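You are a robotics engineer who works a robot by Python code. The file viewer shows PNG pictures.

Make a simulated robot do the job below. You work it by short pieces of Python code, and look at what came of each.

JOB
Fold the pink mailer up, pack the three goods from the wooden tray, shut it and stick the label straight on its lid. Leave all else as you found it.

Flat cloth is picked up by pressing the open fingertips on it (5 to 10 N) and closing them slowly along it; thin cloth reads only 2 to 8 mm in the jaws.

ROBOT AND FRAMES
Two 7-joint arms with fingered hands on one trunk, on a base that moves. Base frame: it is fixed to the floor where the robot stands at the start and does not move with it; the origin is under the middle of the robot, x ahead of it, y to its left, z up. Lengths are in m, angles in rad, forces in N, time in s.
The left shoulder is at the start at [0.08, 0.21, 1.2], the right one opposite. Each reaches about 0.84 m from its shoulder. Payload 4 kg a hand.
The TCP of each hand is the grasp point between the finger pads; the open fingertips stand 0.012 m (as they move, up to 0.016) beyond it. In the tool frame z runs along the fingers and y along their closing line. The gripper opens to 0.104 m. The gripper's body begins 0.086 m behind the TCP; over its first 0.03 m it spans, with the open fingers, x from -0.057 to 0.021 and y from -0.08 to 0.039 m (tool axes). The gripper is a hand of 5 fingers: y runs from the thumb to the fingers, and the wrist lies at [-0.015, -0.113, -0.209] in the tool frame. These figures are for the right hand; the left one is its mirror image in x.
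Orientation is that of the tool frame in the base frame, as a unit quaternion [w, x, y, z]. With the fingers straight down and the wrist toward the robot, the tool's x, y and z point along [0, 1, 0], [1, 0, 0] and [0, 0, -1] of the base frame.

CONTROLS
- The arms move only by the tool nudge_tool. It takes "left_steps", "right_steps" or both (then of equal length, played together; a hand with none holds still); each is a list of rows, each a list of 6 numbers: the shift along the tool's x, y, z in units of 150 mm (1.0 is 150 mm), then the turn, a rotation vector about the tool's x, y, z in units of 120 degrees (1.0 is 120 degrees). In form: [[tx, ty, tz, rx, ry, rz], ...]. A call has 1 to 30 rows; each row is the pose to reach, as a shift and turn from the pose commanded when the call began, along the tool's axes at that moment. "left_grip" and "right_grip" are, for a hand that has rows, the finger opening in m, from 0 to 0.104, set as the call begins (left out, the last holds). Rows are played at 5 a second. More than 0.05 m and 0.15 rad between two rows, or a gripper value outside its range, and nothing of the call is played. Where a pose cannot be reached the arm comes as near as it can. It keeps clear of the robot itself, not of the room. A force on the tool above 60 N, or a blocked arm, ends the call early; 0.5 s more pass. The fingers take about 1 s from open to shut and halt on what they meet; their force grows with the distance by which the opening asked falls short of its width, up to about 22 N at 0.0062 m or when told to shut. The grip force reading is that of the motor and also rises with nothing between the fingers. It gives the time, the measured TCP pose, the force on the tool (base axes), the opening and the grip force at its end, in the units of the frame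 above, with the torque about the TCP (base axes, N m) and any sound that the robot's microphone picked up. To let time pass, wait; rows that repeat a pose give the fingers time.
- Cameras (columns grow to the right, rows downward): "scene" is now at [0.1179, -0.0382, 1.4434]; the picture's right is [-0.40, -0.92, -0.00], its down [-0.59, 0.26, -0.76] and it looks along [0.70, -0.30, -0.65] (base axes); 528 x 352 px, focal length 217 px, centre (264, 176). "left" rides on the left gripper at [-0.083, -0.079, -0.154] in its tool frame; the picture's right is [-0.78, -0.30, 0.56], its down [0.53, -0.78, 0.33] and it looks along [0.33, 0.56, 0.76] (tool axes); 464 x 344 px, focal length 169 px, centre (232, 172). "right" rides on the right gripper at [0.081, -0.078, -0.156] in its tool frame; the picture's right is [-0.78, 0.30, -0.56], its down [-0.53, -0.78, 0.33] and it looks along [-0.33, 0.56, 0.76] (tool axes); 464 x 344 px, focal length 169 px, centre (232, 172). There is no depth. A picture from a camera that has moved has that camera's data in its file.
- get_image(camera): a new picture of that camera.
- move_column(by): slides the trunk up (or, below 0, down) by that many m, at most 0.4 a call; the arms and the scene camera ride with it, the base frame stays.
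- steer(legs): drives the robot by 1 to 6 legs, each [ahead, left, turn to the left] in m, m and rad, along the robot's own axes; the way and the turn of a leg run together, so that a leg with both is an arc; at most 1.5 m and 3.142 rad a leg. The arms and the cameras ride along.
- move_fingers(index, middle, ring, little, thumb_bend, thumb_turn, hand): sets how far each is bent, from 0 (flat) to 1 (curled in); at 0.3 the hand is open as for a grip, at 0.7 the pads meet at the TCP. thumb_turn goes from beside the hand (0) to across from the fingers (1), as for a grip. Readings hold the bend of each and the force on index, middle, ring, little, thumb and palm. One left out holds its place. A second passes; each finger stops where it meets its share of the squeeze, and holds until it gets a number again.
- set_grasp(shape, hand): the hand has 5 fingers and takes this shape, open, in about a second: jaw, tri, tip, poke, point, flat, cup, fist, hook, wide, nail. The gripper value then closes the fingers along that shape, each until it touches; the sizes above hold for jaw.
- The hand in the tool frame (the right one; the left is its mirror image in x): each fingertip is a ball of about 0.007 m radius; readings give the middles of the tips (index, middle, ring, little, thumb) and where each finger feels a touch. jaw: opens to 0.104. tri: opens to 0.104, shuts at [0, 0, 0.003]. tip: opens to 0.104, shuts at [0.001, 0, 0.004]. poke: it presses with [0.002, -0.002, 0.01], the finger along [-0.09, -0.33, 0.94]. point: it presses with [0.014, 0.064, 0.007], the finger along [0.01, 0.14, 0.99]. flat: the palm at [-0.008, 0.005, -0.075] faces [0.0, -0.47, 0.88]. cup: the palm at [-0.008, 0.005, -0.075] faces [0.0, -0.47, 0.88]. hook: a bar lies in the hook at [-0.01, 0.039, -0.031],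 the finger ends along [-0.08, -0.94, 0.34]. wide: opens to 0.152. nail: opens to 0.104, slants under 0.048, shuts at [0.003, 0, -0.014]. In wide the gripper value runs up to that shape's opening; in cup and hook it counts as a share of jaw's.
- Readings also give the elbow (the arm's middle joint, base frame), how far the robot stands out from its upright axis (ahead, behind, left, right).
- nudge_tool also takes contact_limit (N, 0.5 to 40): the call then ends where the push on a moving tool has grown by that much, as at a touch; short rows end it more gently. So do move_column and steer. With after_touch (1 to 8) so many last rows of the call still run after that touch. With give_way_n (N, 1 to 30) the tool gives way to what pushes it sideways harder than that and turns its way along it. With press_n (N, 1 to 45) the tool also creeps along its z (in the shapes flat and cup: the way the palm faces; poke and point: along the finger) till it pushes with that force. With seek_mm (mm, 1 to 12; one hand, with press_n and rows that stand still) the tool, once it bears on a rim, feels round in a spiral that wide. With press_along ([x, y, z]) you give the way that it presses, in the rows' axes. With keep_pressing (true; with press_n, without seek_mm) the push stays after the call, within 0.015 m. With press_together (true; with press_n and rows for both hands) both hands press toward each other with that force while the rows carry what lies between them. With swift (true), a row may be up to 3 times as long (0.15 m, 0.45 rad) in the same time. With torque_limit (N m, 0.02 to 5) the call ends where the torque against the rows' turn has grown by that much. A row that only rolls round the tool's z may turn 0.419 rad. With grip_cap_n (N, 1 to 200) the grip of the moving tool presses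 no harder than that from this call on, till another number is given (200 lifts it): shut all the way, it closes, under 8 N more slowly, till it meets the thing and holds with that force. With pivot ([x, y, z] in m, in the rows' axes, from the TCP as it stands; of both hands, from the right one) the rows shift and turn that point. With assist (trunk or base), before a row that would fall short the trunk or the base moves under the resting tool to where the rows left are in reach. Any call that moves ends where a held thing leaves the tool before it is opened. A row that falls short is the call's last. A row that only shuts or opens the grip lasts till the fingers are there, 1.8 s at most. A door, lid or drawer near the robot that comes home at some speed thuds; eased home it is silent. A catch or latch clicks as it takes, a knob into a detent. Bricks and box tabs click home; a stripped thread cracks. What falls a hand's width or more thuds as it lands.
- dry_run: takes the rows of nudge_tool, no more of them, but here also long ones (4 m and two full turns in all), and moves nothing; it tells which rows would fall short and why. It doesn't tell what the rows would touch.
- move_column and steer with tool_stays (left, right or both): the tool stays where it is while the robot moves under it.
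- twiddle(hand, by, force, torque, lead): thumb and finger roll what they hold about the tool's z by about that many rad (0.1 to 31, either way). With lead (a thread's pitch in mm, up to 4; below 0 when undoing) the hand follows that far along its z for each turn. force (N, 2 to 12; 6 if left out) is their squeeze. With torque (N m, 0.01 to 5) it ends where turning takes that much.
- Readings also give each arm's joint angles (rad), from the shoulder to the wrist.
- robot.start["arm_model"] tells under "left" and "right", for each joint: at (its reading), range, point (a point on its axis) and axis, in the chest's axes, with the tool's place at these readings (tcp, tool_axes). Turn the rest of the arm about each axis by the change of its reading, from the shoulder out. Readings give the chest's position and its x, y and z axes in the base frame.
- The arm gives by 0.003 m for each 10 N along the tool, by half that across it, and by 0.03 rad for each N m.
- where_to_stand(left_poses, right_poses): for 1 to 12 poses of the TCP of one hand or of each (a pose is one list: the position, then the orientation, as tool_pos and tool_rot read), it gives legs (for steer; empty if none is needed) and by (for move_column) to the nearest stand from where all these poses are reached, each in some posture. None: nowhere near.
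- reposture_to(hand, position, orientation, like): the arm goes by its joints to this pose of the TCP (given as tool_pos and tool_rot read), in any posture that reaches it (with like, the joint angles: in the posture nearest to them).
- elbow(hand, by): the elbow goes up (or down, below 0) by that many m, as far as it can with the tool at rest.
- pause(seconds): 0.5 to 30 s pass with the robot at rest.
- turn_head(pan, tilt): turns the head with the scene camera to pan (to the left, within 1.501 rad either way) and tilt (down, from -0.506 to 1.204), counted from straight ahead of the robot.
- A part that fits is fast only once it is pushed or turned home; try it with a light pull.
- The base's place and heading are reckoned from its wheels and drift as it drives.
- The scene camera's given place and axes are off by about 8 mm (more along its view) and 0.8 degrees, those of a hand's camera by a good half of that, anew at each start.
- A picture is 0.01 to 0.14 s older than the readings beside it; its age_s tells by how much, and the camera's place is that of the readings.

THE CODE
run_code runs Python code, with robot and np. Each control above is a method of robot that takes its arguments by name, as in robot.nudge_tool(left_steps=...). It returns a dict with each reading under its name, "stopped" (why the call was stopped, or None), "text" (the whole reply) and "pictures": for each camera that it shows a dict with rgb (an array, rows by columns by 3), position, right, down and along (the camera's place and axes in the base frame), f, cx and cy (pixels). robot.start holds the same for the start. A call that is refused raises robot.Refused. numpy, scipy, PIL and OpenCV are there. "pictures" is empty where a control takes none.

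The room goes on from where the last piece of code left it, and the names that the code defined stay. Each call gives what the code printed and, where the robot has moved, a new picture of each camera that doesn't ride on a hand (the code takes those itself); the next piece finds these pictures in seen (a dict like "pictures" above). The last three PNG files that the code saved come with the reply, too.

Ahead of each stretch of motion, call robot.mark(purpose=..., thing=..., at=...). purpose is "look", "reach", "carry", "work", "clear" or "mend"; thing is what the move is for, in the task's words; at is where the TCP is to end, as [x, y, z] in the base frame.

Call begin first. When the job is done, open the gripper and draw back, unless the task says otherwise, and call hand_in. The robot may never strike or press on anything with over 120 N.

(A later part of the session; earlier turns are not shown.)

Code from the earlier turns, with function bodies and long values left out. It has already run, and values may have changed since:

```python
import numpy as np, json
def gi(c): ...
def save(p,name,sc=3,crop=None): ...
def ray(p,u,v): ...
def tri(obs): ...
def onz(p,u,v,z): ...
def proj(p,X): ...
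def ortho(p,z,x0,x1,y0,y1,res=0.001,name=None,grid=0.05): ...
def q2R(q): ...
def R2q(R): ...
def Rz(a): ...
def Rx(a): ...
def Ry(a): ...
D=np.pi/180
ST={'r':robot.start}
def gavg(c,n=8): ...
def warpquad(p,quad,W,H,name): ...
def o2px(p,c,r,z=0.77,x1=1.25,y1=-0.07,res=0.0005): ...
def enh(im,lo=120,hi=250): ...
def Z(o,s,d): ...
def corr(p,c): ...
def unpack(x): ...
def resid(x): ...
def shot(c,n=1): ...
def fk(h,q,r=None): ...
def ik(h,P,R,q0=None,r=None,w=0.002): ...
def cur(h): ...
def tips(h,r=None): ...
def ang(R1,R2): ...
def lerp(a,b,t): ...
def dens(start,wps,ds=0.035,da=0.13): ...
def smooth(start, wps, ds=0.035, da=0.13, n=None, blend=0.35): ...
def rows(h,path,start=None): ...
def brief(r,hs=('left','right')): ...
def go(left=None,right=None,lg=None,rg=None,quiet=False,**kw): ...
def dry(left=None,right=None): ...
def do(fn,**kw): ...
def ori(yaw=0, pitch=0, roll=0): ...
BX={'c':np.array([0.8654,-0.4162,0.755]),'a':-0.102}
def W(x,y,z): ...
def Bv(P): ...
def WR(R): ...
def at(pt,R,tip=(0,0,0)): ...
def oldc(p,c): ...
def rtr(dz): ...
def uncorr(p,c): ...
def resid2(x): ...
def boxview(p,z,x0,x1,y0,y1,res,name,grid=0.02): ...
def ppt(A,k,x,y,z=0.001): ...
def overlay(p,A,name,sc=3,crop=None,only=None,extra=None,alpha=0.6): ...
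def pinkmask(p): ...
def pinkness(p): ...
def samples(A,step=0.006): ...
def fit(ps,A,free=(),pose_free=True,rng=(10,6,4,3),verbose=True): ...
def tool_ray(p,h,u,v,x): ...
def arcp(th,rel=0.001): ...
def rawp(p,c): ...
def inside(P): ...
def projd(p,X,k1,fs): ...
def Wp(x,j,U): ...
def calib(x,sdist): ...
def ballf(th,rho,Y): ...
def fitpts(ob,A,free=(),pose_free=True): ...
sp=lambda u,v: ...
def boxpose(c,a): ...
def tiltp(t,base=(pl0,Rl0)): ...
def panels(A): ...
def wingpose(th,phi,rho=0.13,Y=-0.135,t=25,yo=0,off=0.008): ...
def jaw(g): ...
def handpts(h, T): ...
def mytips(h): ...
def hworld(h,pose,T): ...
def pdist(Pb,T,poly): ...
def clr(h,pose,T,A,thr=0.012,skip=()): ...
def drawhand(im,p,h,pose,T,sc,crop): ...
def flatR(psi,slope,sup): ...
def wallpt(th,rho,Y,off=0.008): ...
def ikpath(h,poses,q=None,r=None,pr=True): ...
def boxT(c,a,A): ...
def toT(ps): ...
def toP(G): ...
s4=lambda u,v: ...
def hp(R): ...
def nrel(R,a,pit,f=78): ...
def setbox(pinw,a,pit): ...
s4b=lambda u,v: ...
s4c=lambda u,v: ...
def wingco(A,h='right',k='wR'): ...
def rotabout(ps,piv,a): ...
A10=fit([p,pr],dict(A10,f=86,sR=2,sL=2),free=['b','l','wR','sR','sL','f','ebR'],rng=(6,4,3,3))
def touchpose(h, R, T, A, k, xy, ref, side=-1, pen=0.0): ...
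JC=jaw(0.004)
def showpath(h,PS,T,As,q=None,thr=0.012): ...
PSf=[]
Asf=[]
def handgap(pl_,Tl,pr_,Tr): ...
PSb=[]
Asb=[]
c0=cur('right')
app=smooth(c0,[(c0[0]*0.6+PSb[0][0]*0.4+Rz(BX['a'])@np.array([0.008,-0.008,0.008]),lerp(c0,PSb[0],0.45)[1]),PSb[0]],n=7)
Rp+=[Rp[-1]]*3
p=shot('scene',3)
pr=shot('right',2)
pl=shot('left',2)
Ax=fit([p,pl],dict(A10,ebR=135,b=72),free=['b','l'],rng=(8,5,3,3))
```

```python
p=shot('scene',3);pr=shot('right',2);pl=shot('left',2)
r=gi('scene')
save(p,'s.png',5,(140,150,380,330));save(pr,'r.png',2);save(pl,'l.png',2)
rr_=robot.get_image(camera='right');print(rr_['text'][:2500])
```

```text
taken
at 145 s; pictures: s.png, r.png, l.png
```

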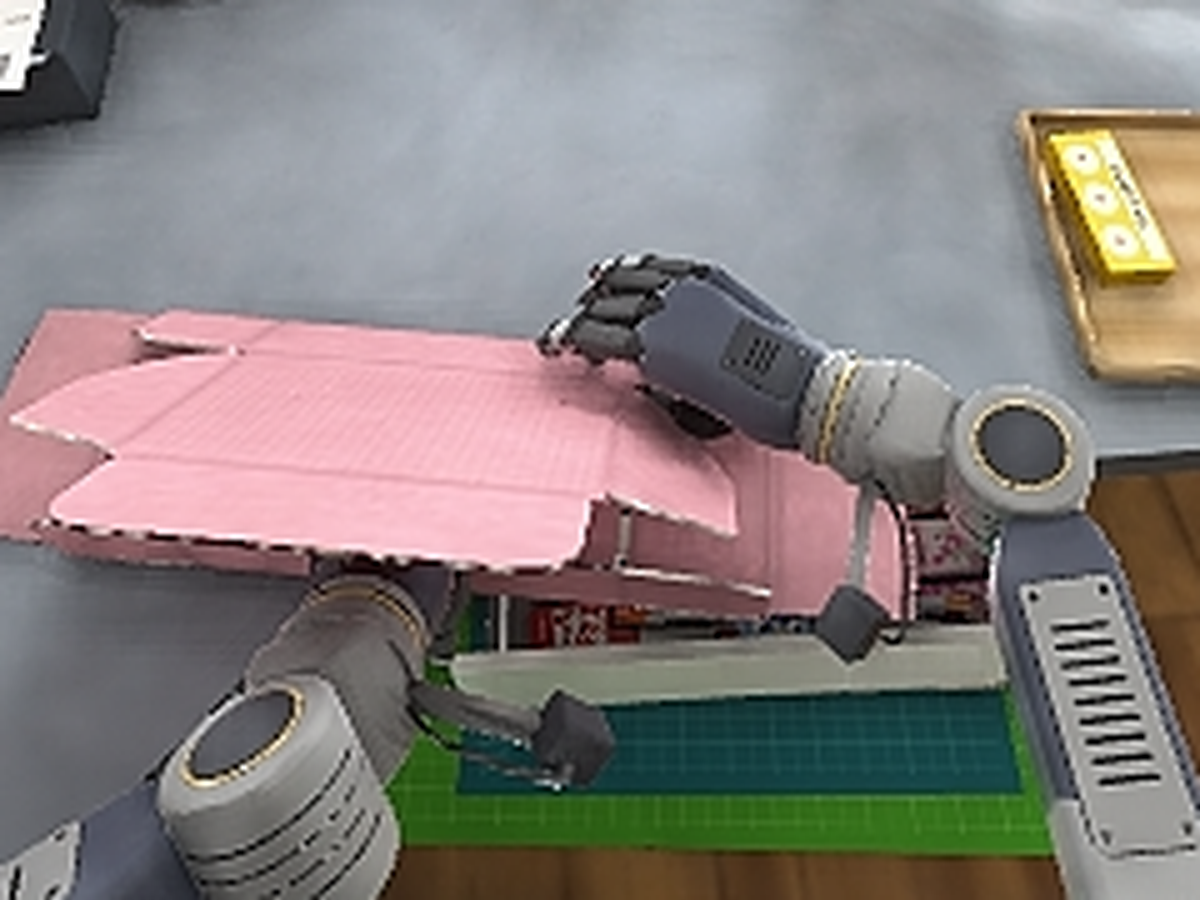

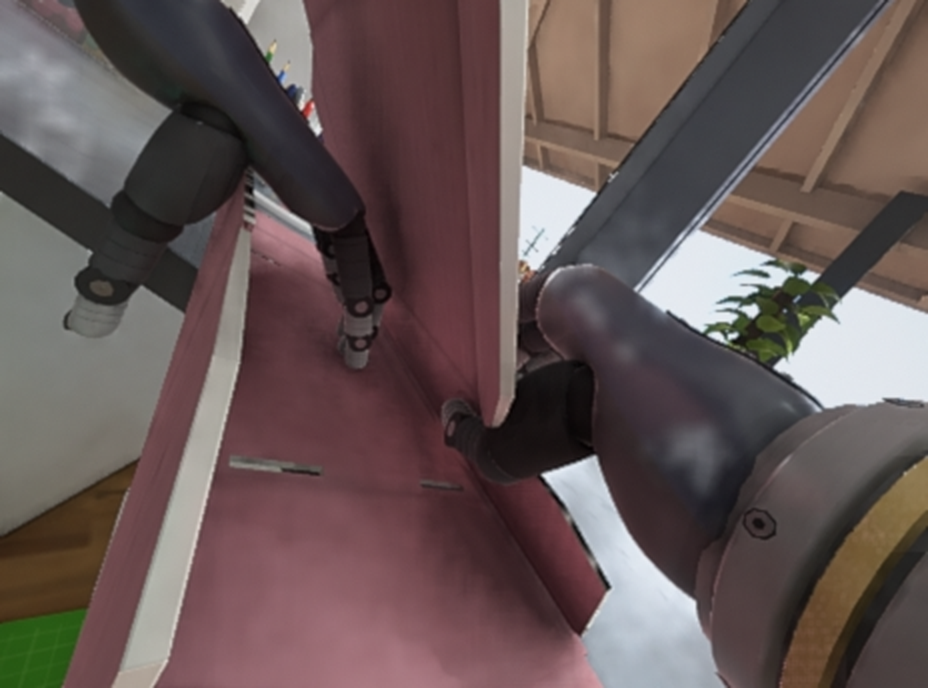

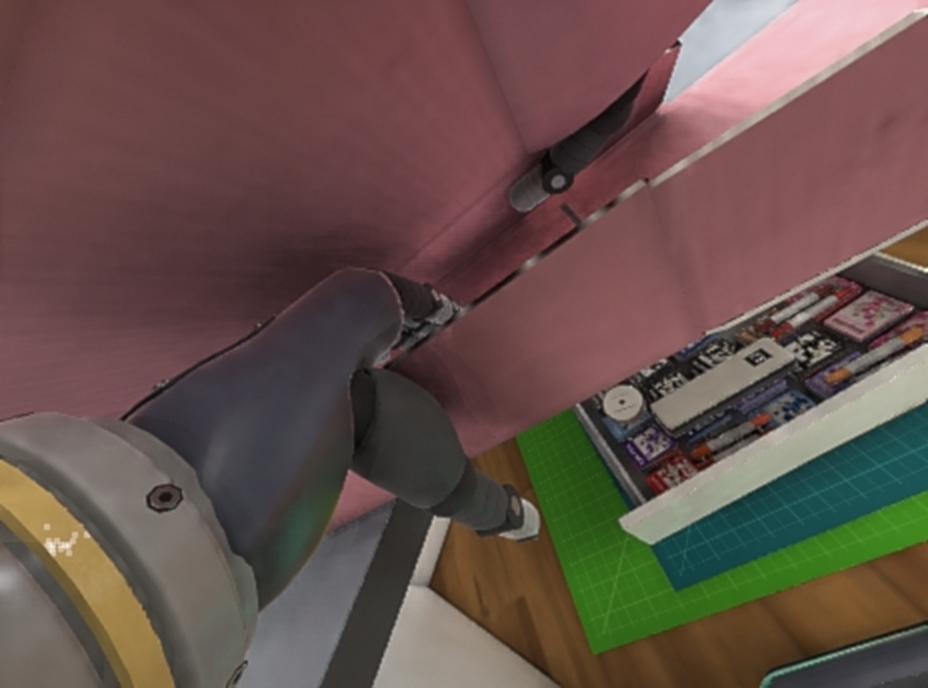

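```python
print(ST['r']['right_fingertips'],Bv(tips('right')))
s5=lambda u,v:np.array([140+u/5,150+v/5])
ob=[(p,'l',(.311,.11),s5(114,455)),(p,'l',(.155,.1125),s5(232,351)),(p,'l',(.311,-.11),s5(600,496)),(p,'wL',(.284,.18),s5(12,419)),(p,'wR',(.284,-.18),s5(736,534)),(p,'iL',(.0745,.281),s5(48,312)),(p,'iR',(-.0745,-.281),s5(905,616)),(pr,'ebR',(.0825,-.194),np.array([583,634])/2),(pr,'ebR',(.138,-.1965),np.array([609,587])/2),(pl,'ebR',(.0825,-.194),np.array([664,100])/2),(pl,'ebR',(.138,-.1965),np.array([680,44])/2),(pr,'base',(.079,-.124),np.array([486,497])/2)]
Ax=fitpts(ob[:-1],dict(A10,b=128,ebR=-10,wR=15),free=['b','l','ebR','wR'])
overlay(p,Ax,'s.png',5,(140,150,380,330));overlay(pr,Ax,'r.png',2)
print(clr('right',cur('right'),mytips('right'),Ax,0.02))
```

```text
[[0.0067, 0.0369, 0.0047], [-0.0115, 0.0133, 0.0033], [-0.0269, 0.0256, 0.0006], [-0.0422, 0.0421, -0.0122], [-0.0001, -0.0089, -0.001]] [[ 0.0465 -0.0668  0.0638]
 [ 0.0561 -0.0905  0.0484]
 [ 0.073  -0.0903  0.0589]
 [ 0.0882 -0.0936  0.0795]
 [ 0.0381 -0.1034  0.036 ]]
fitpts [ 0.7122 -0.3067  0.7515] -9.87 {'b': 136.3, 'l': -0.4, 'ebR': -2.4, 'wR': 19.9} [-0.6 -0.5  3.3  0.4 -1.4  0.4 -2.  -0.2  0.4  0.2 -0.4 -2.7  2.1 -0.1
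 -2.6 -1.1 -0.6  2.6 -4.8  1.3  0.6 -4.2]
{'b': ('t8', -1), 'l': ('t7', 10), 'ebR': ('t7', 3), 'wR': ('t2', 1)}
at 145 s; pictures: s.png, r.png
```

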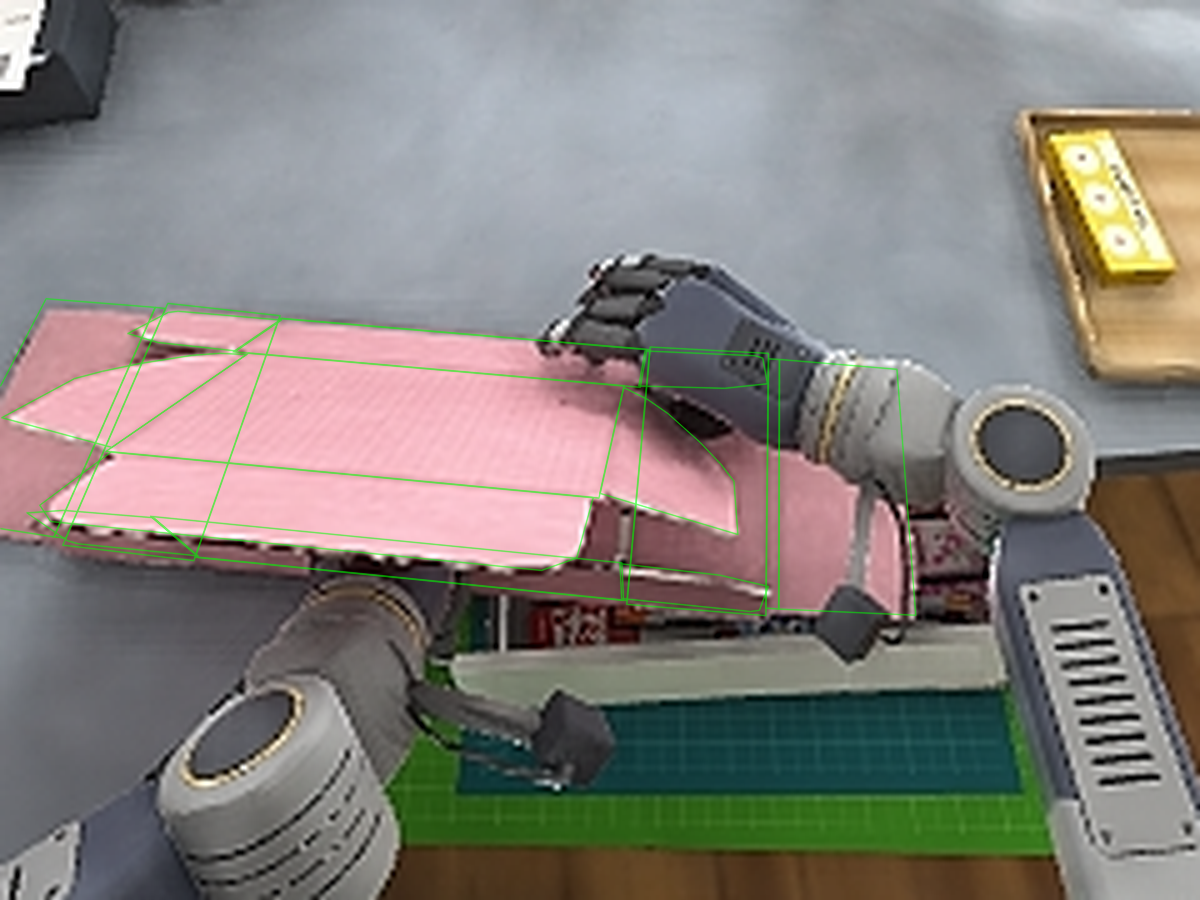

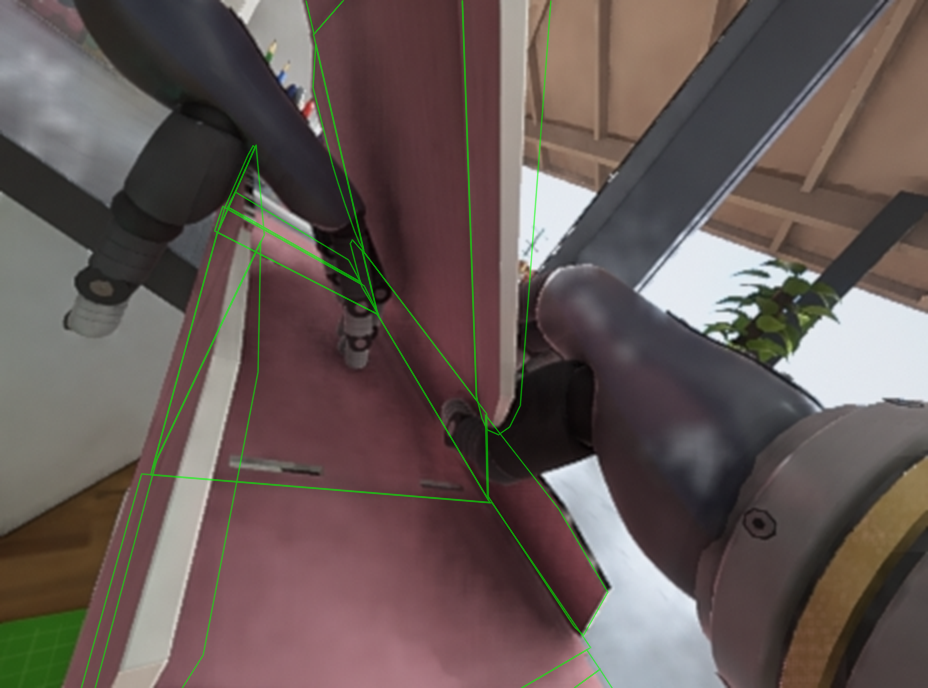

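```python
BX['c']=np.array([0.7085,-0.3085,0.7515]);BX['a']=-9.4*D
c0=cur('right');b0=Bv(c0[0]);print(b0)
J45=jaw(0.045)
wp=[at(b0+[0.025,-0.008,0.008],ori(70,41)),at(b0+[0.048,-0.035,0.014],ori(78,38)),at(b0+[0.062,-0.08,0.018],ori(84,38)),at((0.112,-0.236,0.058),ori(86,40,5))]
for ps,b in zip(wp,(110,88,80,80)): print(clr('right',ps,J45,dict(A10,b=b),0.012))
Rp=[c0]*2+smooth(c0,wp,ds=0.02,blend=0.15);print(len(Rp))
d=dry(None,Rp)
robot.mark(purpose='mend',thing='right hand out of the back wall it pinched',at=list(wp[-1][0]))
r=go(right=Rp,rg=0.045)
p=shot('scene',3);pr=shot('right',2);pl=shot('left',2)
A10=fit([p,pr,pl],dict(A10,ebR=0,b=80),free=['b','l','ebR','wR','f'],rng=(8,5,3,3))
overlay(p,A10,'s.png',4,(110,90,410,330));overlay(pr,A10,'r.png',2);print(r['right_fingertips'])
```

```text
[ 0.038  -0.0964  0.0415]
{'b': ('i8', 2), 'l': ('i2', 5), 'ebR': ('t8', 5), 'wR': ('palm', 2)}
{'b': ('i8', -4), 'l': ('i5', -7), 'ebR': ('t8', -7), 'wR': ('i5', -7)}
{'ebR': ('i8', -2), 'wR': ('i5', 5)}
{}
11
DRY every row is in reach
right fingertips at the last pose, as now bent (base frame): [[0.779, -0.525, 0.826], [0.79, -0.551, 0.809], [0.809, -0.542, 0.82], [0.827, -0.539, 0.839], [0.776, -0.56, 0.804]]
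t 150.1 stopped: None
  left pos [0.6561, -0.3184, 0.7472] F [-3.9, 2.9, 17.6] T [0.01, -1.18, 0.15] gap 0.093 ff [0.1, 17.4, 0.0, 0.0, 0.6, 0.6] q [-1.51, -0.538, 0.555, 2.033, 2.601, 1.086, -1.983]
  right pos [0.7785, -0.5555, 0.808] F [0.4, 0.0, -0.2] T [0.02, -0.01, -0.02] gap 0.0459 ff [0.0, 0.0, 0.1, 0.0, 0.0, 0.0] q [0.616, 0.684, -0.641, 0.89, 1.712, -1.599, -1.599]
  > left_still pressing with: 18
  > left_touch: [-, [0.0099, 0.0623, 0.0116], -, -, [-0.0114, -0.0174, -0.0808]]
  > right joints allow a turn about the tool's z of: [4.363, -1.396]
fit [ 0.7065 -0.3082  0.7515] -9.49 {'b': 73.7, 'l': 4.4, 'ebR': 0.3, 'wR': 12.6, 'f': 79.3} n [334, 280, 132] med 0.49
[[0.0064, 0.0295, 0.0044], [-0.0109, 0.0297, 0.0045], [-0.0272, 0.0298, 0.0015], [-0.0424, 0.0324, -0.0122], [-0.0004, -0.031, 0.0028]]
at 151 s; pictures: scene, s.png, r.png
```

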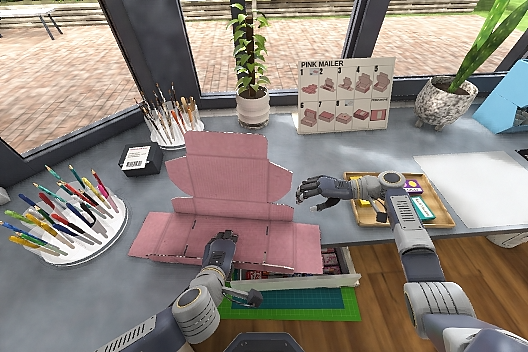

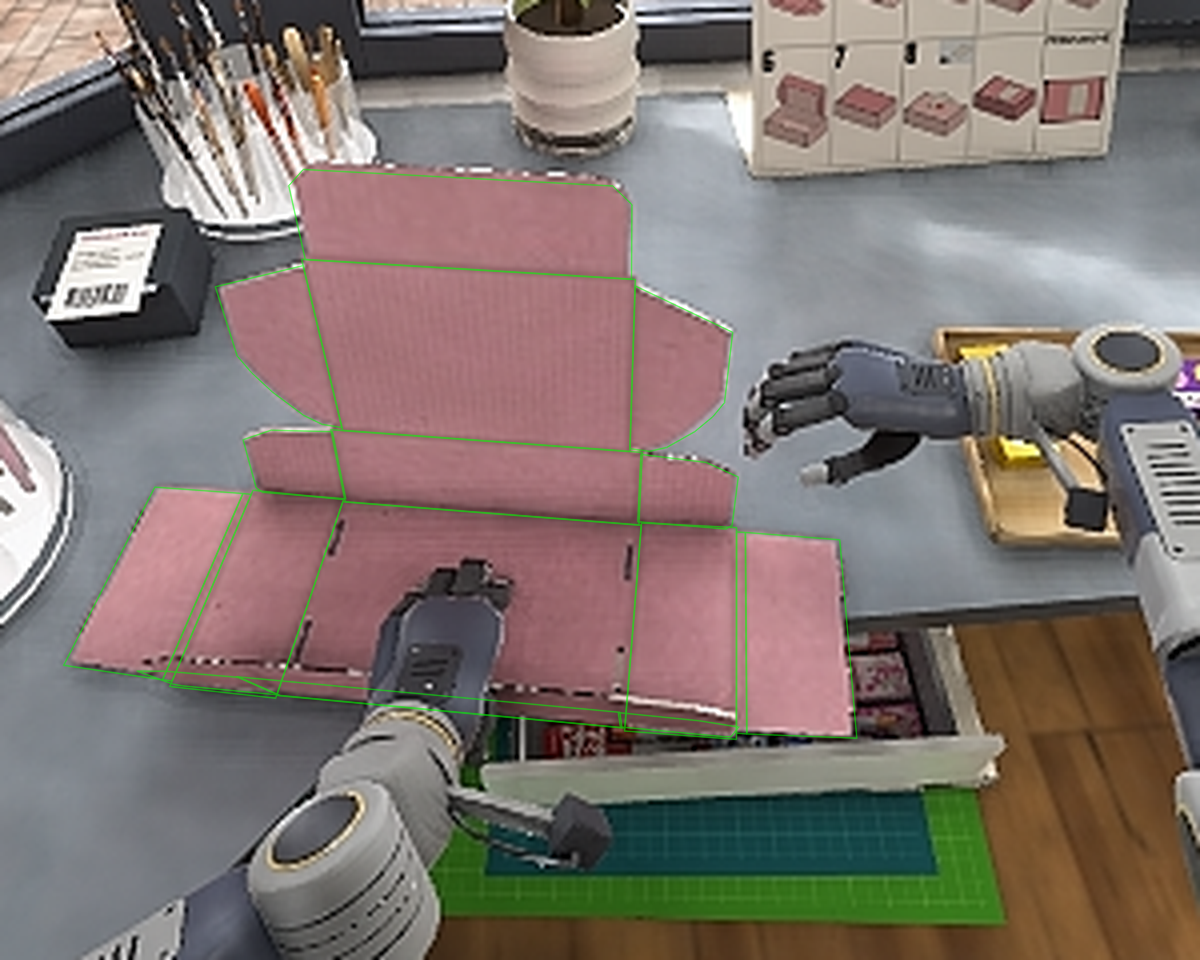

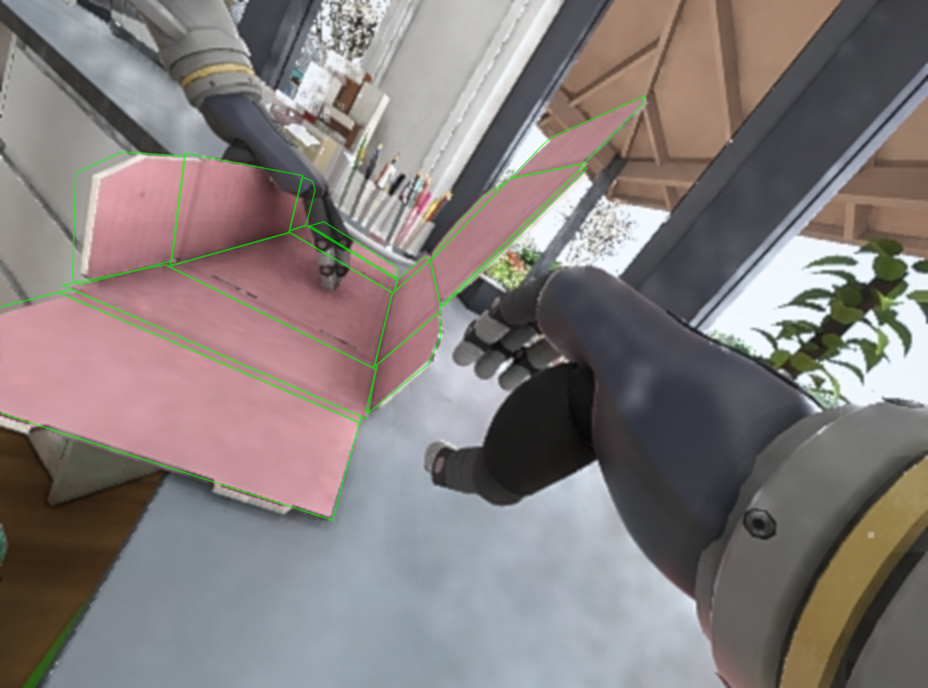

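```python
A10.update(ebR=0,f=84)
PSb=[];Asb=[]
for ph,psi,pit,ro,rr,hh,bw in[(0,86,42,10,0.044,0.044,74),(30,85,42,8,0.048,0.038,82),(60,82,43,4,0.052,0.032,82),(90,76,44,0,0.052,0.028,74),(115,70,44,0,0.052,0.025,69),(138,66,43,0,0.052,0.023,66)]:
    Ax=dict(A10,ebR=ph,b=bw);ps,nm=touchpose('right',ori(psi,pit,ro),JC,Ax,'ebR',(0.079+hh,-0.121-rr),JC[1],pen=0.001 if ph else -0.01);PSb.append(ps);Asb.append(Ax);print(ph,nm)
showpath('right',PSb,JC,Asb)
c0=cur('right');b1=Bv(PSb[0][0])
app=smooth(c0,[at((b1[0]+0.002,-0.226,0.047),ori(86,41,8)),PSb[0]],n=6)
app=[lerp(c0,app[0],0.5)]+app
for i,ps in enumerate(app): print(np.round(Bv(ps[0]),3),clr('right',ps,jaw(max(0.004,0.045*(1-i/4))),A10,0.015))
robot.mark(purpose='reach',thing='right back ear of the mailer',at=list(PSb[0][0]))
r=go(right=app,rg=0.004);print(r['right_fingertips'])
pr=shot('right',2);overlay(pr,A10,'r.png',2)
```

```text
0 i5
30 i6
60 i6
90 i7
115 m7
138 r8
[ 0.12  -0.175  0.03 ] [ 0.41  0.75 -0.61  0.62  1.8  -1.56 -1.72] 0.0 {'ebR': ('i5', 10)}
[ 0.07  -0.184  0.037] [ 0.59  0.52 -0.63  1.01  1.68 -1.56 -1.59] 0.0 {'ebR': ('i6', -1)}
[ 0.037 -0.172  0.035] [ 0.7   0.29 -0.61  1.27  1.57 -1.5  -1.57] 0.0 {'ebR': ('i6', -1)}
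[ 0.024 -0.14   0.039] [ 0.71  0.08 -0.61  1.47  1.46 -1.34 -1.57] 0.0 {'ebR': ('i7', -1)}
[ 0.027 -0.112  0.039] [ 0.67  0.   -0.64  1.54  1.41 -1.17 -1.54] 0.0 {'ebR': ('m7', -1)}
[ 0.036 -0.093  0.036] [ 0.63 -0.01 -0.68  1.55  1.38 -1.02 -1.5 ] 0.0 {'ebR': ('r8', -1)}
[ 0.114 -0.229  0.054] {'ebR': ('i8', 12)}
[ 0.116 -0.225  0.051] {'ebR': ('i8', 11)}
[ 0.119 -0.217  0.046] {'ebR': ('i8', 11)}
[ 0.12  -0.208  0.042] {'ebR': ('i7', 11)}
[ 0.12  -0.197  0.038] {'ebR': ('i6', 11)}
[ 0.12  -0.186  0.034] {'ebR': ('i6', 10)}
[ 0.12  -0.175  0.03 ] {'ebR': ('i5', 9), 'desk': ('t8', 15)}
t 152.8 stopped: None
  left pos [0.6563, -0.3182, 0.7474] F [-4.3, 3.2, 17.9] T [0.03, -1.17, 0.2] gap 0.0948 ff [0.0, 18.1, 0.0, 0.0, 0.5, 0.4] q [-1.51, -0.538, 0.555, 2.033, 2.599, 1.087, -1.983]
  right pos [0.7969, -0.4985, 0.7807] F [0.1, 0.3, 0.3] T [0.02, -0.02, 0.0] gap 0.0072 ff [0.0, 0.0, 0.0, 0.0, 0.0, 0.0] q [0.403, 0.742, -0.597, 0.628, 1.792, -1.555, -1.712]
  > left_still pressing with: 18
  > left_touch: [-, [0.0098, 0.0611, 0.011], -, -, [-0.0112, -0.0169, -0.0807]]
  > right joints allow a turn about the tool's z of: [4.189, -0.524]
[[0.0058, 0.0077, 0.0039], [-0.0114, 0.0107, 0.0036], [-0.0276, 0.0098, 0.0012], [-0.0426, 0.0118, -0.0111], [-0.0007, -0.0111, 0.0021]]
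at 153 s; pictures: scene, r.png
```

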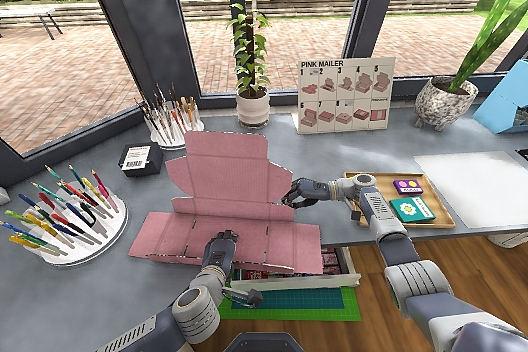

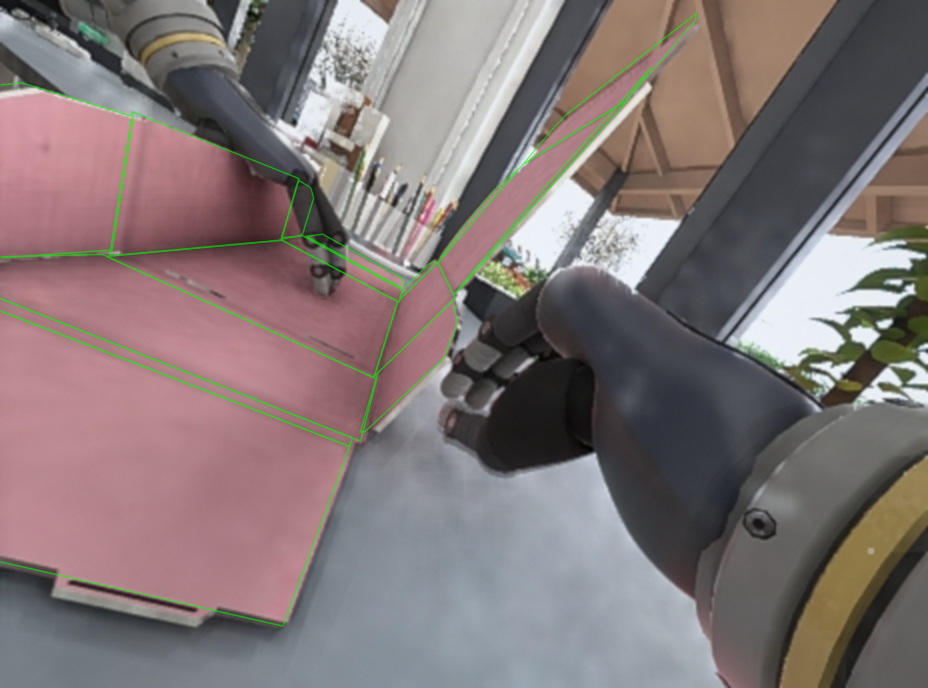

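```python
Rp=smooth(cur('right'),PSb[1:4],ds=0.016,da=0.12,blend=0.15);print(len(Rp))
robot.mark(purpose='work',thing='right back ear, folded in',at=list(PSb[-1][0]))
r=go(right=Rp)
p=shot('scene',2);pr=shot('right',2);pl=shot('left',2)
Ax=fit([p],dict(A10,ebR=85,b=80),free=['b','l'],rng=(10,6,4,3))
overlay(p,Ax,'s.png',4,(110,90,410,330));overlay(pr,Ax,'r.png',2);overlay(pl,Ax,'l.png',2)
```

```text
8
t 155.8 stopped: None
  left pos [0.6558, -0.3181, 0.7471] F [-4.2, 1.5, 17.5] T [-0.03, -1.28, 0.19] gap 0.1014 ff [0.0, 18.1, 0.0, 0.1, 0.8, 0.0] q [-1.511, -0.538, 0.555, 2.033, 2.601, 1.087, -1.984]
  right pos [0.7052, -0.4512, 0.7911] F [0.5, -0.5, 0.4] T [0.0, 0.01, -0.02] gap 0.0045 ff [0.6, 0.0, 0.0, 0.1, 0.0, 0.0] q [0.754, 0.08, -0.653, 1.485, 1.461, -1.342, -1.555]
  > left_still pressing with: 18
  > left_touch: [-, [0.0104, 0.0618, 0.0104], -, -, [-0.0107, -0.0168, -0.0809]]
  > right_touch: [[0.0105, 0.016, 0.0062], -, -, -, -]
  > right joints allow a turn about the tool's z of: [3.142, -2.443]
fit [ 0.7066 -0.3073  0.7515] -9.63 {'b': 86.4, 'l': 1.3} n [338] med 0.46
at 156 s; pictures: scene, s.png, r.png, l.png
```

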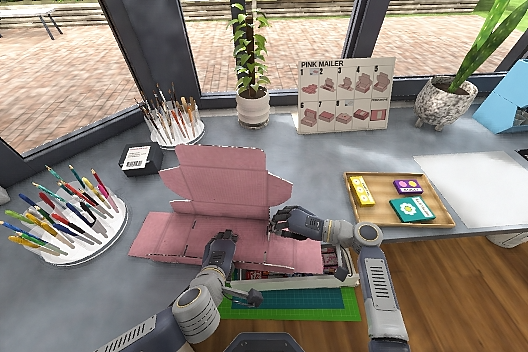

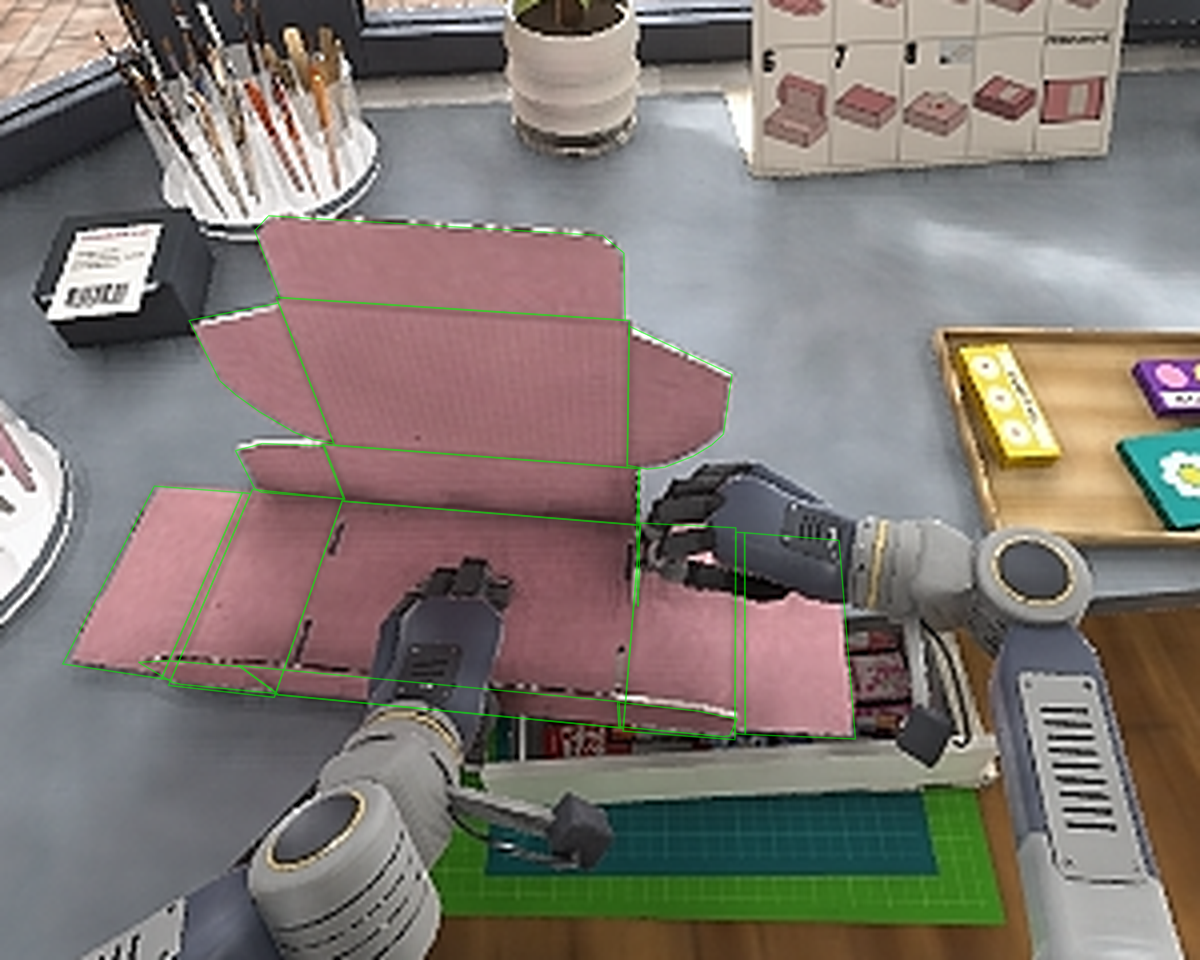

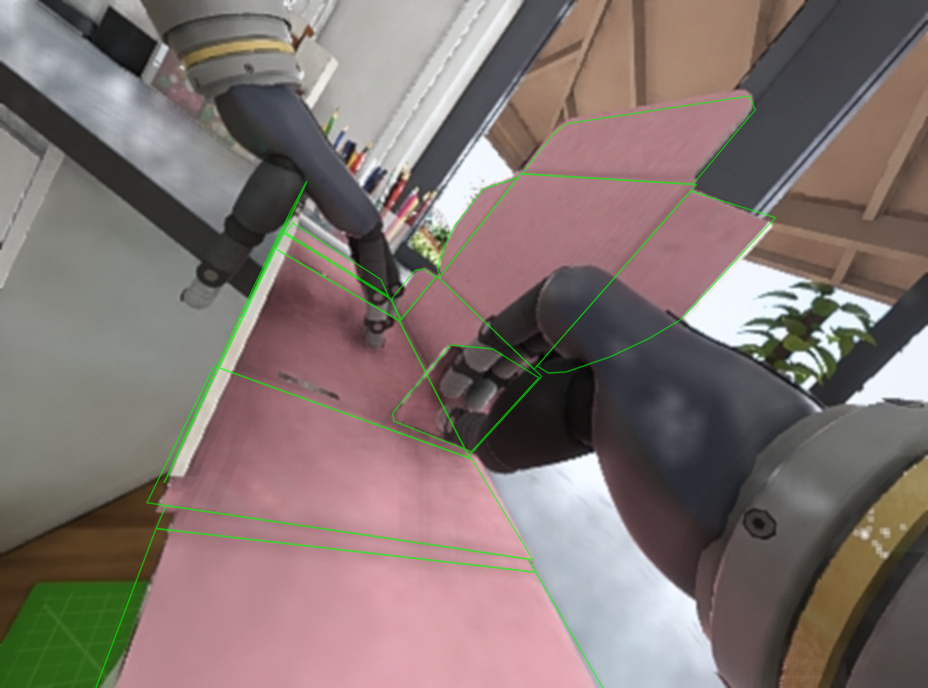

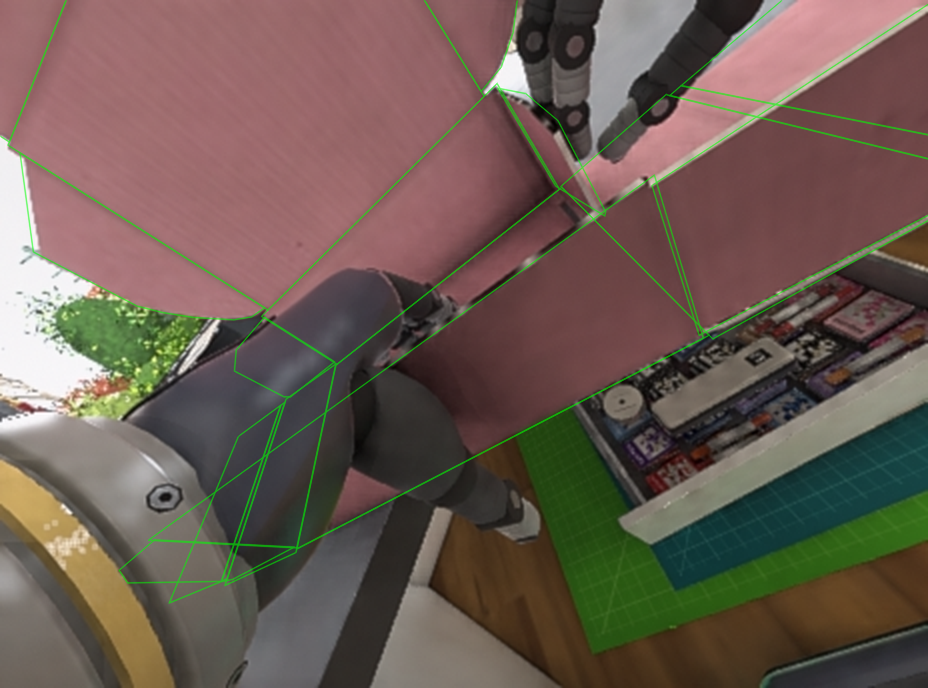

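```python
JC=mytips('right')
PS=[]
for ph,psi,pit,ro,rr,hh,bw in[(115,70,44,0,0.052,0.028,80),(138,66,43,0,0.052,0.027,75)]:
    Ax=dict(A10,ebR=ph,b=bw);ps,nm=touchpose('right',ori(psi,pit,ro),JC,Ax,'ebR',(0.079+hh,-0.121-rr),JC[1],pen=0.001);PS.append(ps);print(ph,nm,np.round(Bv(ps[0]),3))
Rp=smooth(cur('right'),PS,ds=0.014,da=0.12,blend=0.1);Rp+=[Rp[-1]]*3
r=go(right=Rp)
p=shot('scene',1);pr=shot('right',1);pl=shot('left',1)
Ax=fit([p],dict(A10,ebR=135,b=80),free=['b','l'],rng=(10,6,4,3))
overlay(p,Ax,'s.png',4,(110,90,410,330));overlay(pr,Ax,'r.png',2);overlay(pl,Ax,'l.png',2)
PSf=[];Asf=[]
for ph,psi,pit,ro,rr,hh,fw in[(0,68,42,-10,0.04,0.036,85),(30,74,42,-8,0.046,0.034,92),(60,84,43,-4,0.05,0.032,92),(90,93,44,0,0.052,0.03,88),(115,99,44,0,0.054,0.028,82),(138,103,43,0,0.055,0.026,77)]:
    Ax=dict(A10,ebR=75,efR=ph,f=fw);ps,nm=touchpose('right',ori(psi,pit,ro),JC,Ax,'efR',(-0.079-hh,-0.121-rr),JC[1],pen=0.001 if ph else -0.01);PSf.append(ps);Asf.append(Ax);print(ph,nm)
showpath('right',PSf,JC,Asf)
```

```text
115 m6 [ 0.02  -0.113  0.034]
138 r7 [ 0.03  -0.094  0.035]
t 157.6 stopped: None
  left pos [0.6559, -0.3181, 0.747] F [-3.1, 2.4, 16.7] T [0.03, -1.09, 0.19] gap 0.0957 ff [0.0, 17.1, 0.0, 0.0, 0.3, 0.1] q [-1.511, -0.538, 0.557, 2.033, 2.602, 1.087, -1.984]
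  right pos [0.7226, -0.4059, 0.7871] F [-0.7, 0.0, 0.3] T [0.0, 0.02, 0.0] gap 0.0047 ff [0.0, 0.0, 0.9, 0.0, 0.1, 0.0] q [0.675, -0.037, -0.714, 1.574, 1.353, -1.023, -1.489]
  > left_mean force: [-3.06, 2.15, 17.13]
  > left_still pressing with: 18
  > left_touch: [-, [0.0098, 0.0616, 0.0109], -, -, [-0.0112, -0.0173, -0.0807]]
  > right_mean force: [-0.45, -0.62, 0.51]
  > right_touch: [-, -, [-0.0325, 0.0149, 0.0037], -, -]
  > right joints allow a turn about the tool's z of: [0.698, -4.887]
fit [ 0.7068 -0.307   0.7515] -9.53 {'b': 65.4, 'l': 0.8} n [308] med 0.47
0 l7
30 l8
60 r6
90 m6
115 i7
138 i8
[-0.137 -0.164  0.029] [ 0.55 -0.72 -0.08  1.96  1.39 -1.38 -2.  ] 0.0 {'efR': ('l7', 10)}
[-0.084 -0.175  0.031] [ 0.52 -0.41 -0.11  1.84  1.35 -1.47 -1.8 ] 0.0 {'efR': ('l8', -1), 'sR': ('t8', 9)}
[-0.054 -0.166  0.028] [ 0.46 -0.12 -0.17  1.62  1.38 -1.6  -1.69] 0.0 {'efR': ('r6', -1), 'sR': ('t7', 6), 'pR': ('t6', 7), 'iR': ('t6', 8)}
[-0.038 -0.143  0.03 ] [ 0.38  0.09 -0.24  1.42  1.43 -1.66 -1.64] 0.0 {'efR': ('m6', -1), 'ebR': ('l8', 4), 'sR': ('t7', 8)}
[-0.039 -0.12   0.033] [ 0.31  0.17 -0.29  1.36  1.46 -1.66 -1.64] 0.0 {'efR': ('i7', -1), 'ebR': ('l2', 10)}
[-0.047 -0.102  0.034] [ 0.26  0.2  -0.32  1.34  1.46 -1.65 -1.62] 0.0 {'efR': ('i8', -1), 'ebR': ('l0', 10)}
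at 158 s; pictures: scene, s.png, r.png, l.png
```

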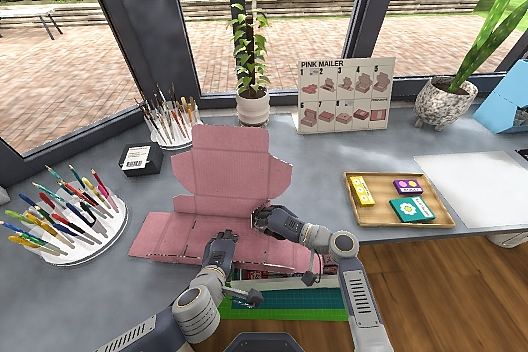

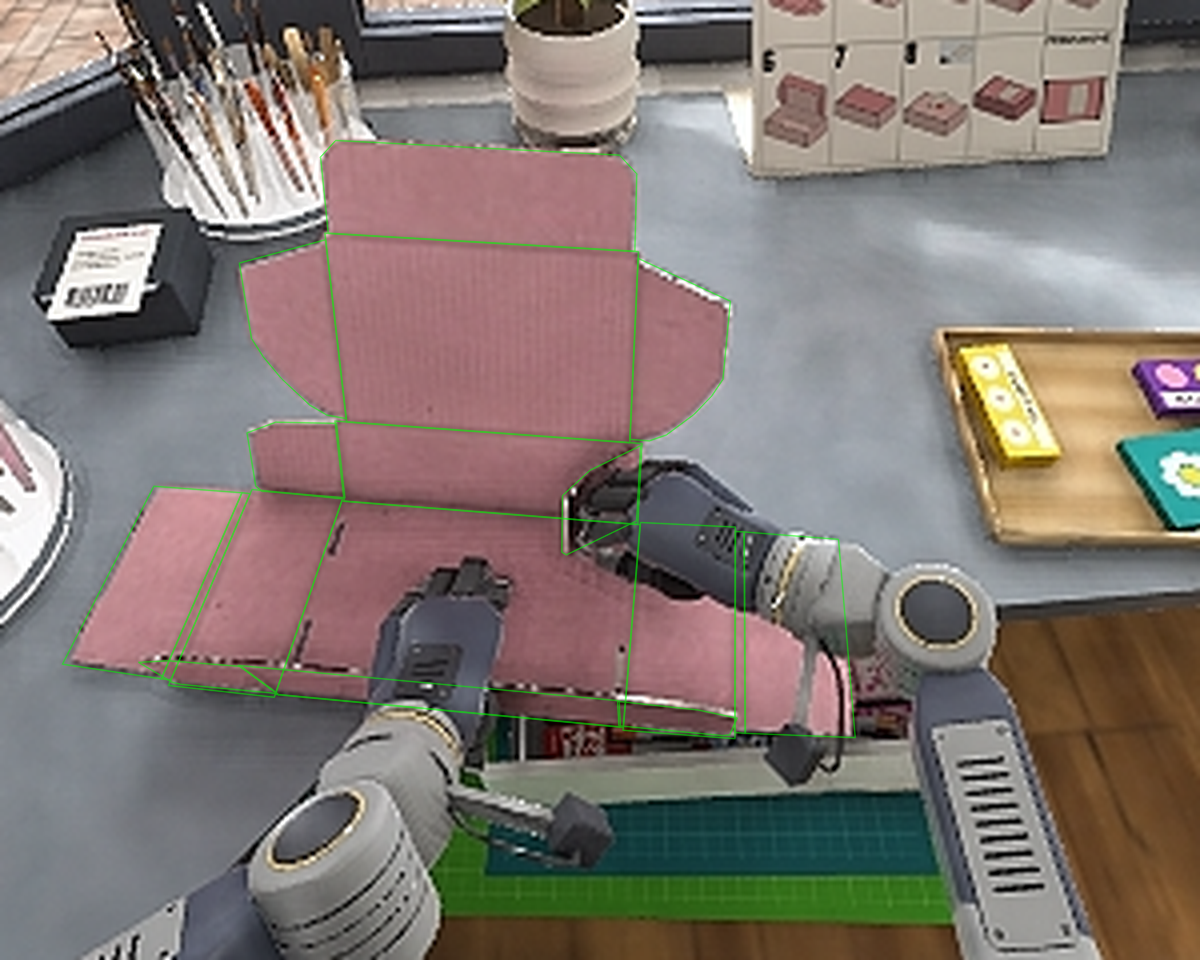

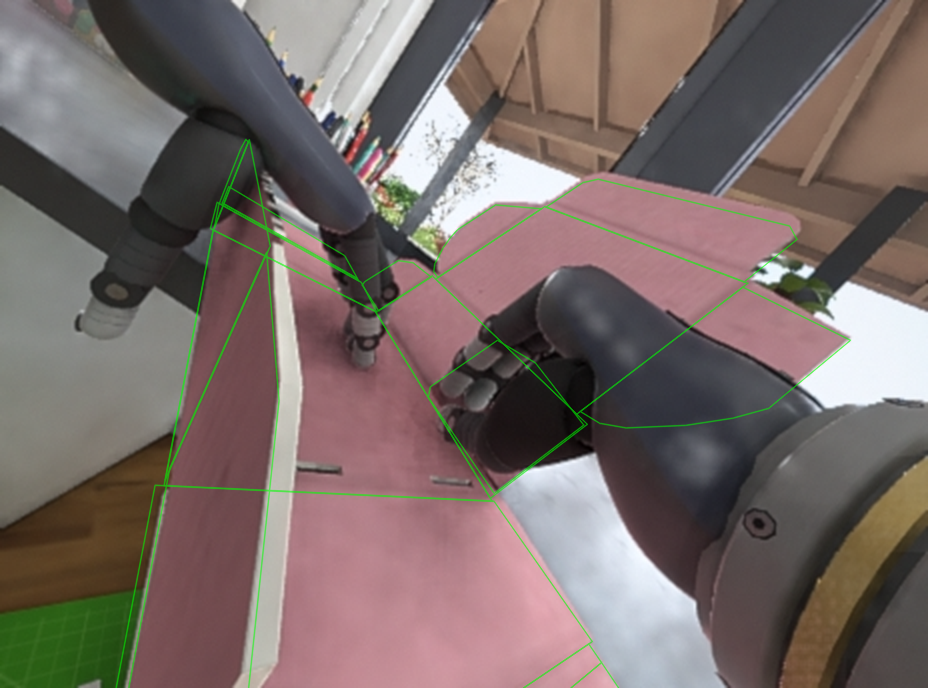

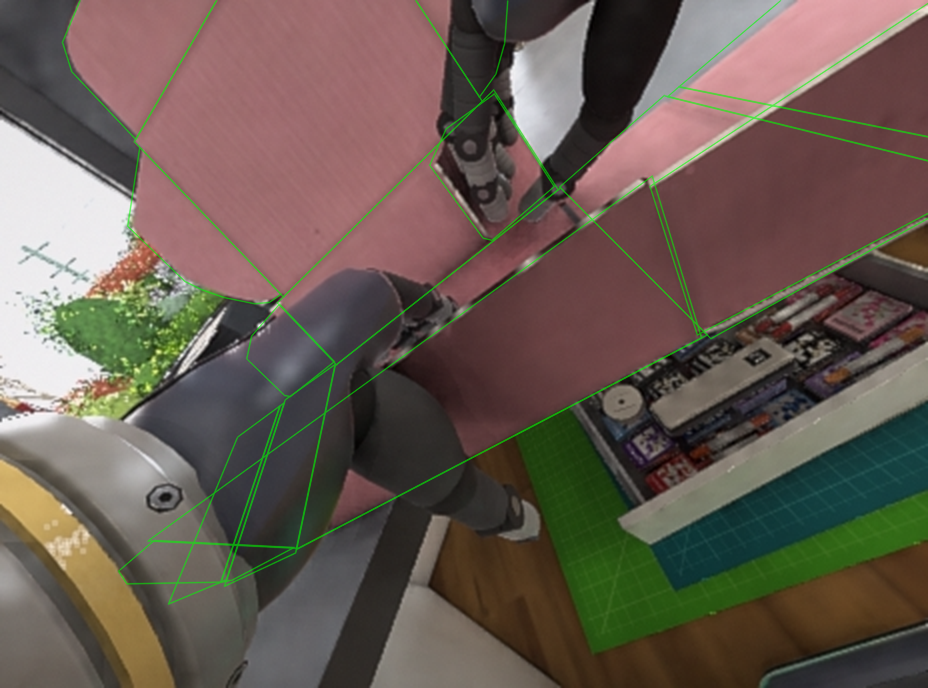

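```python
c0=cur('right');b0=Bv(c0[0])
ex=(c0[0]+Rz(BX['a'])@np.array([0.005,0.006,0]),c0[1])
wp=[at((0.012,-0.135,0.038),ori(72,43)),at((-0.002,-0.19,0.042),ori(76,42)),at((-0.035,-0.232,0.044),ori(76,42,-3)),at((-0.095,-0.24,0.04),ori(72,42,-7)),at((-0.135,-0.215,0.034),ori(69,42,-10)),PSf[0]]
Rp=[ex,ex]+smooth(ex,wp,ds=0.03,blend=0.25);print(len(Rp))
for ps in Rp: print(np.round(Bv(ps[0]),3),clr('right',ps,JC,dict(A10,ebR=72,f=86,efR=3),0.012),handgap(cur('left'),mytips('left'),ps,JC))
d=dry(None,Rp)
if 'every row' in d['text']:
    robot.mark(purpose='reach',thing='right front ear of the mailer',at=list(PSf[0][0]))
    r=go(right=Rp)
    p=shot('scene',2);pr=shot('right',2);pl=shot('left',2)
    Ax=fit([p],dict(A10,ebR=72,b=74),free=['b','l'],rng=(10,6,4,3))
    overlay(p,Ax,'s.png',4,(110,90,410,330));overlay(pr,Ax,'r.png',2);overlay(pl,Ax,'l.png',2)
```

```text
14
[ 0.037 -0.089  0.036] {'b': ('l8', 9), 'ebR': ('t4', -3)} ('i6', 'i8', 49)
[ 0.037 -0.089  0.036] {'b': ('l8', 9), 'ebR': ('t4', -3)} ('i6', 'i8', 49)
[ 0.024 -0.113  0.037] {'ebR': ('l6', -7)} ('i5', 'i7', 66)
[ 0.012 -0.138  0.038] {'ebR': ('r5', -8)} ('i4', 'i7', 87)
[ 0.005 -0.163  0.04 ] {'ebR': ('m6', 0)} ('i4', 'i7', 110)
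[-0.003 -0.188  0.042] {} ('i3', 'i7', 134)
[-0.018 -0.21   0.043] {} ('cam', 'i4', 148)
[-0.035 -0.228  0.043] {} ('cam', 'i4', 145)
[-0.059 -0.235  0.042] {} ('cam', 'i4', 134)
[-0.085 -0.238  0.041] {} ('cam', 'i4', 122)
[-0.11  -0.23   0.038] {} ('cam', 'i4', 106)
[-0.129 -0.215  0.035] {} ('cam', 'i4', 88)
[-0.136 -0.191  0.032] {} ('cam', 'i4', 68)
[-0.137 -0.164  0.029] {} ('cam', 'i3', 48)
DRY every row is in reach
right fingertips at the last pose, as now bent (base frame): [[0.544, -0.435, 0.783], [0.557, -0.446, 0.785], [0.569, -0.457, 0.79], [0.575, -0.471, 0.803], [0.541, -0.452, 0.771]]
t 163.5 stopped: None
  left pos [0.6559, -0.3181, 0.747] F [-1.7, 2.6, 16.5] T [-0.01, -1.11, 0.13] gap 0.1011 ff [0.1, 16.7, 0.0, 0.1, 0.8, 0.3] q [-1.511, -0.536, 0.555, 2.03, 2.601, 1.084, -1.983]
  right pos [0.5432, -0.4452, 0.7804] F [0.1, 0.5, 0.6] T [-0.04, -0.03, 0.02] gap 0.0047 ff [0.1, 0.0, 0.1, 0.1, 0.1, 0.1] q [0.314, -0.714, -0.002, 1.951, 1.487, -1.236, -1.995]
  > left_still pressing with: 18
  > left_touch: [-, [0.0099, 0.0616, 0.0116], -, -, [-0.0119, -0.0168, -0.0796]]
  > right joints allow a turn about the tool's z of: [0.0, -2.443]
fit [ 0.7072 -0.3072  0.7515] -9.48 {'b': 60.4, 'l': 2.0} n [348] med 0.42
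at 164 s; pictures: scene, s.png, r.png, l.png
```

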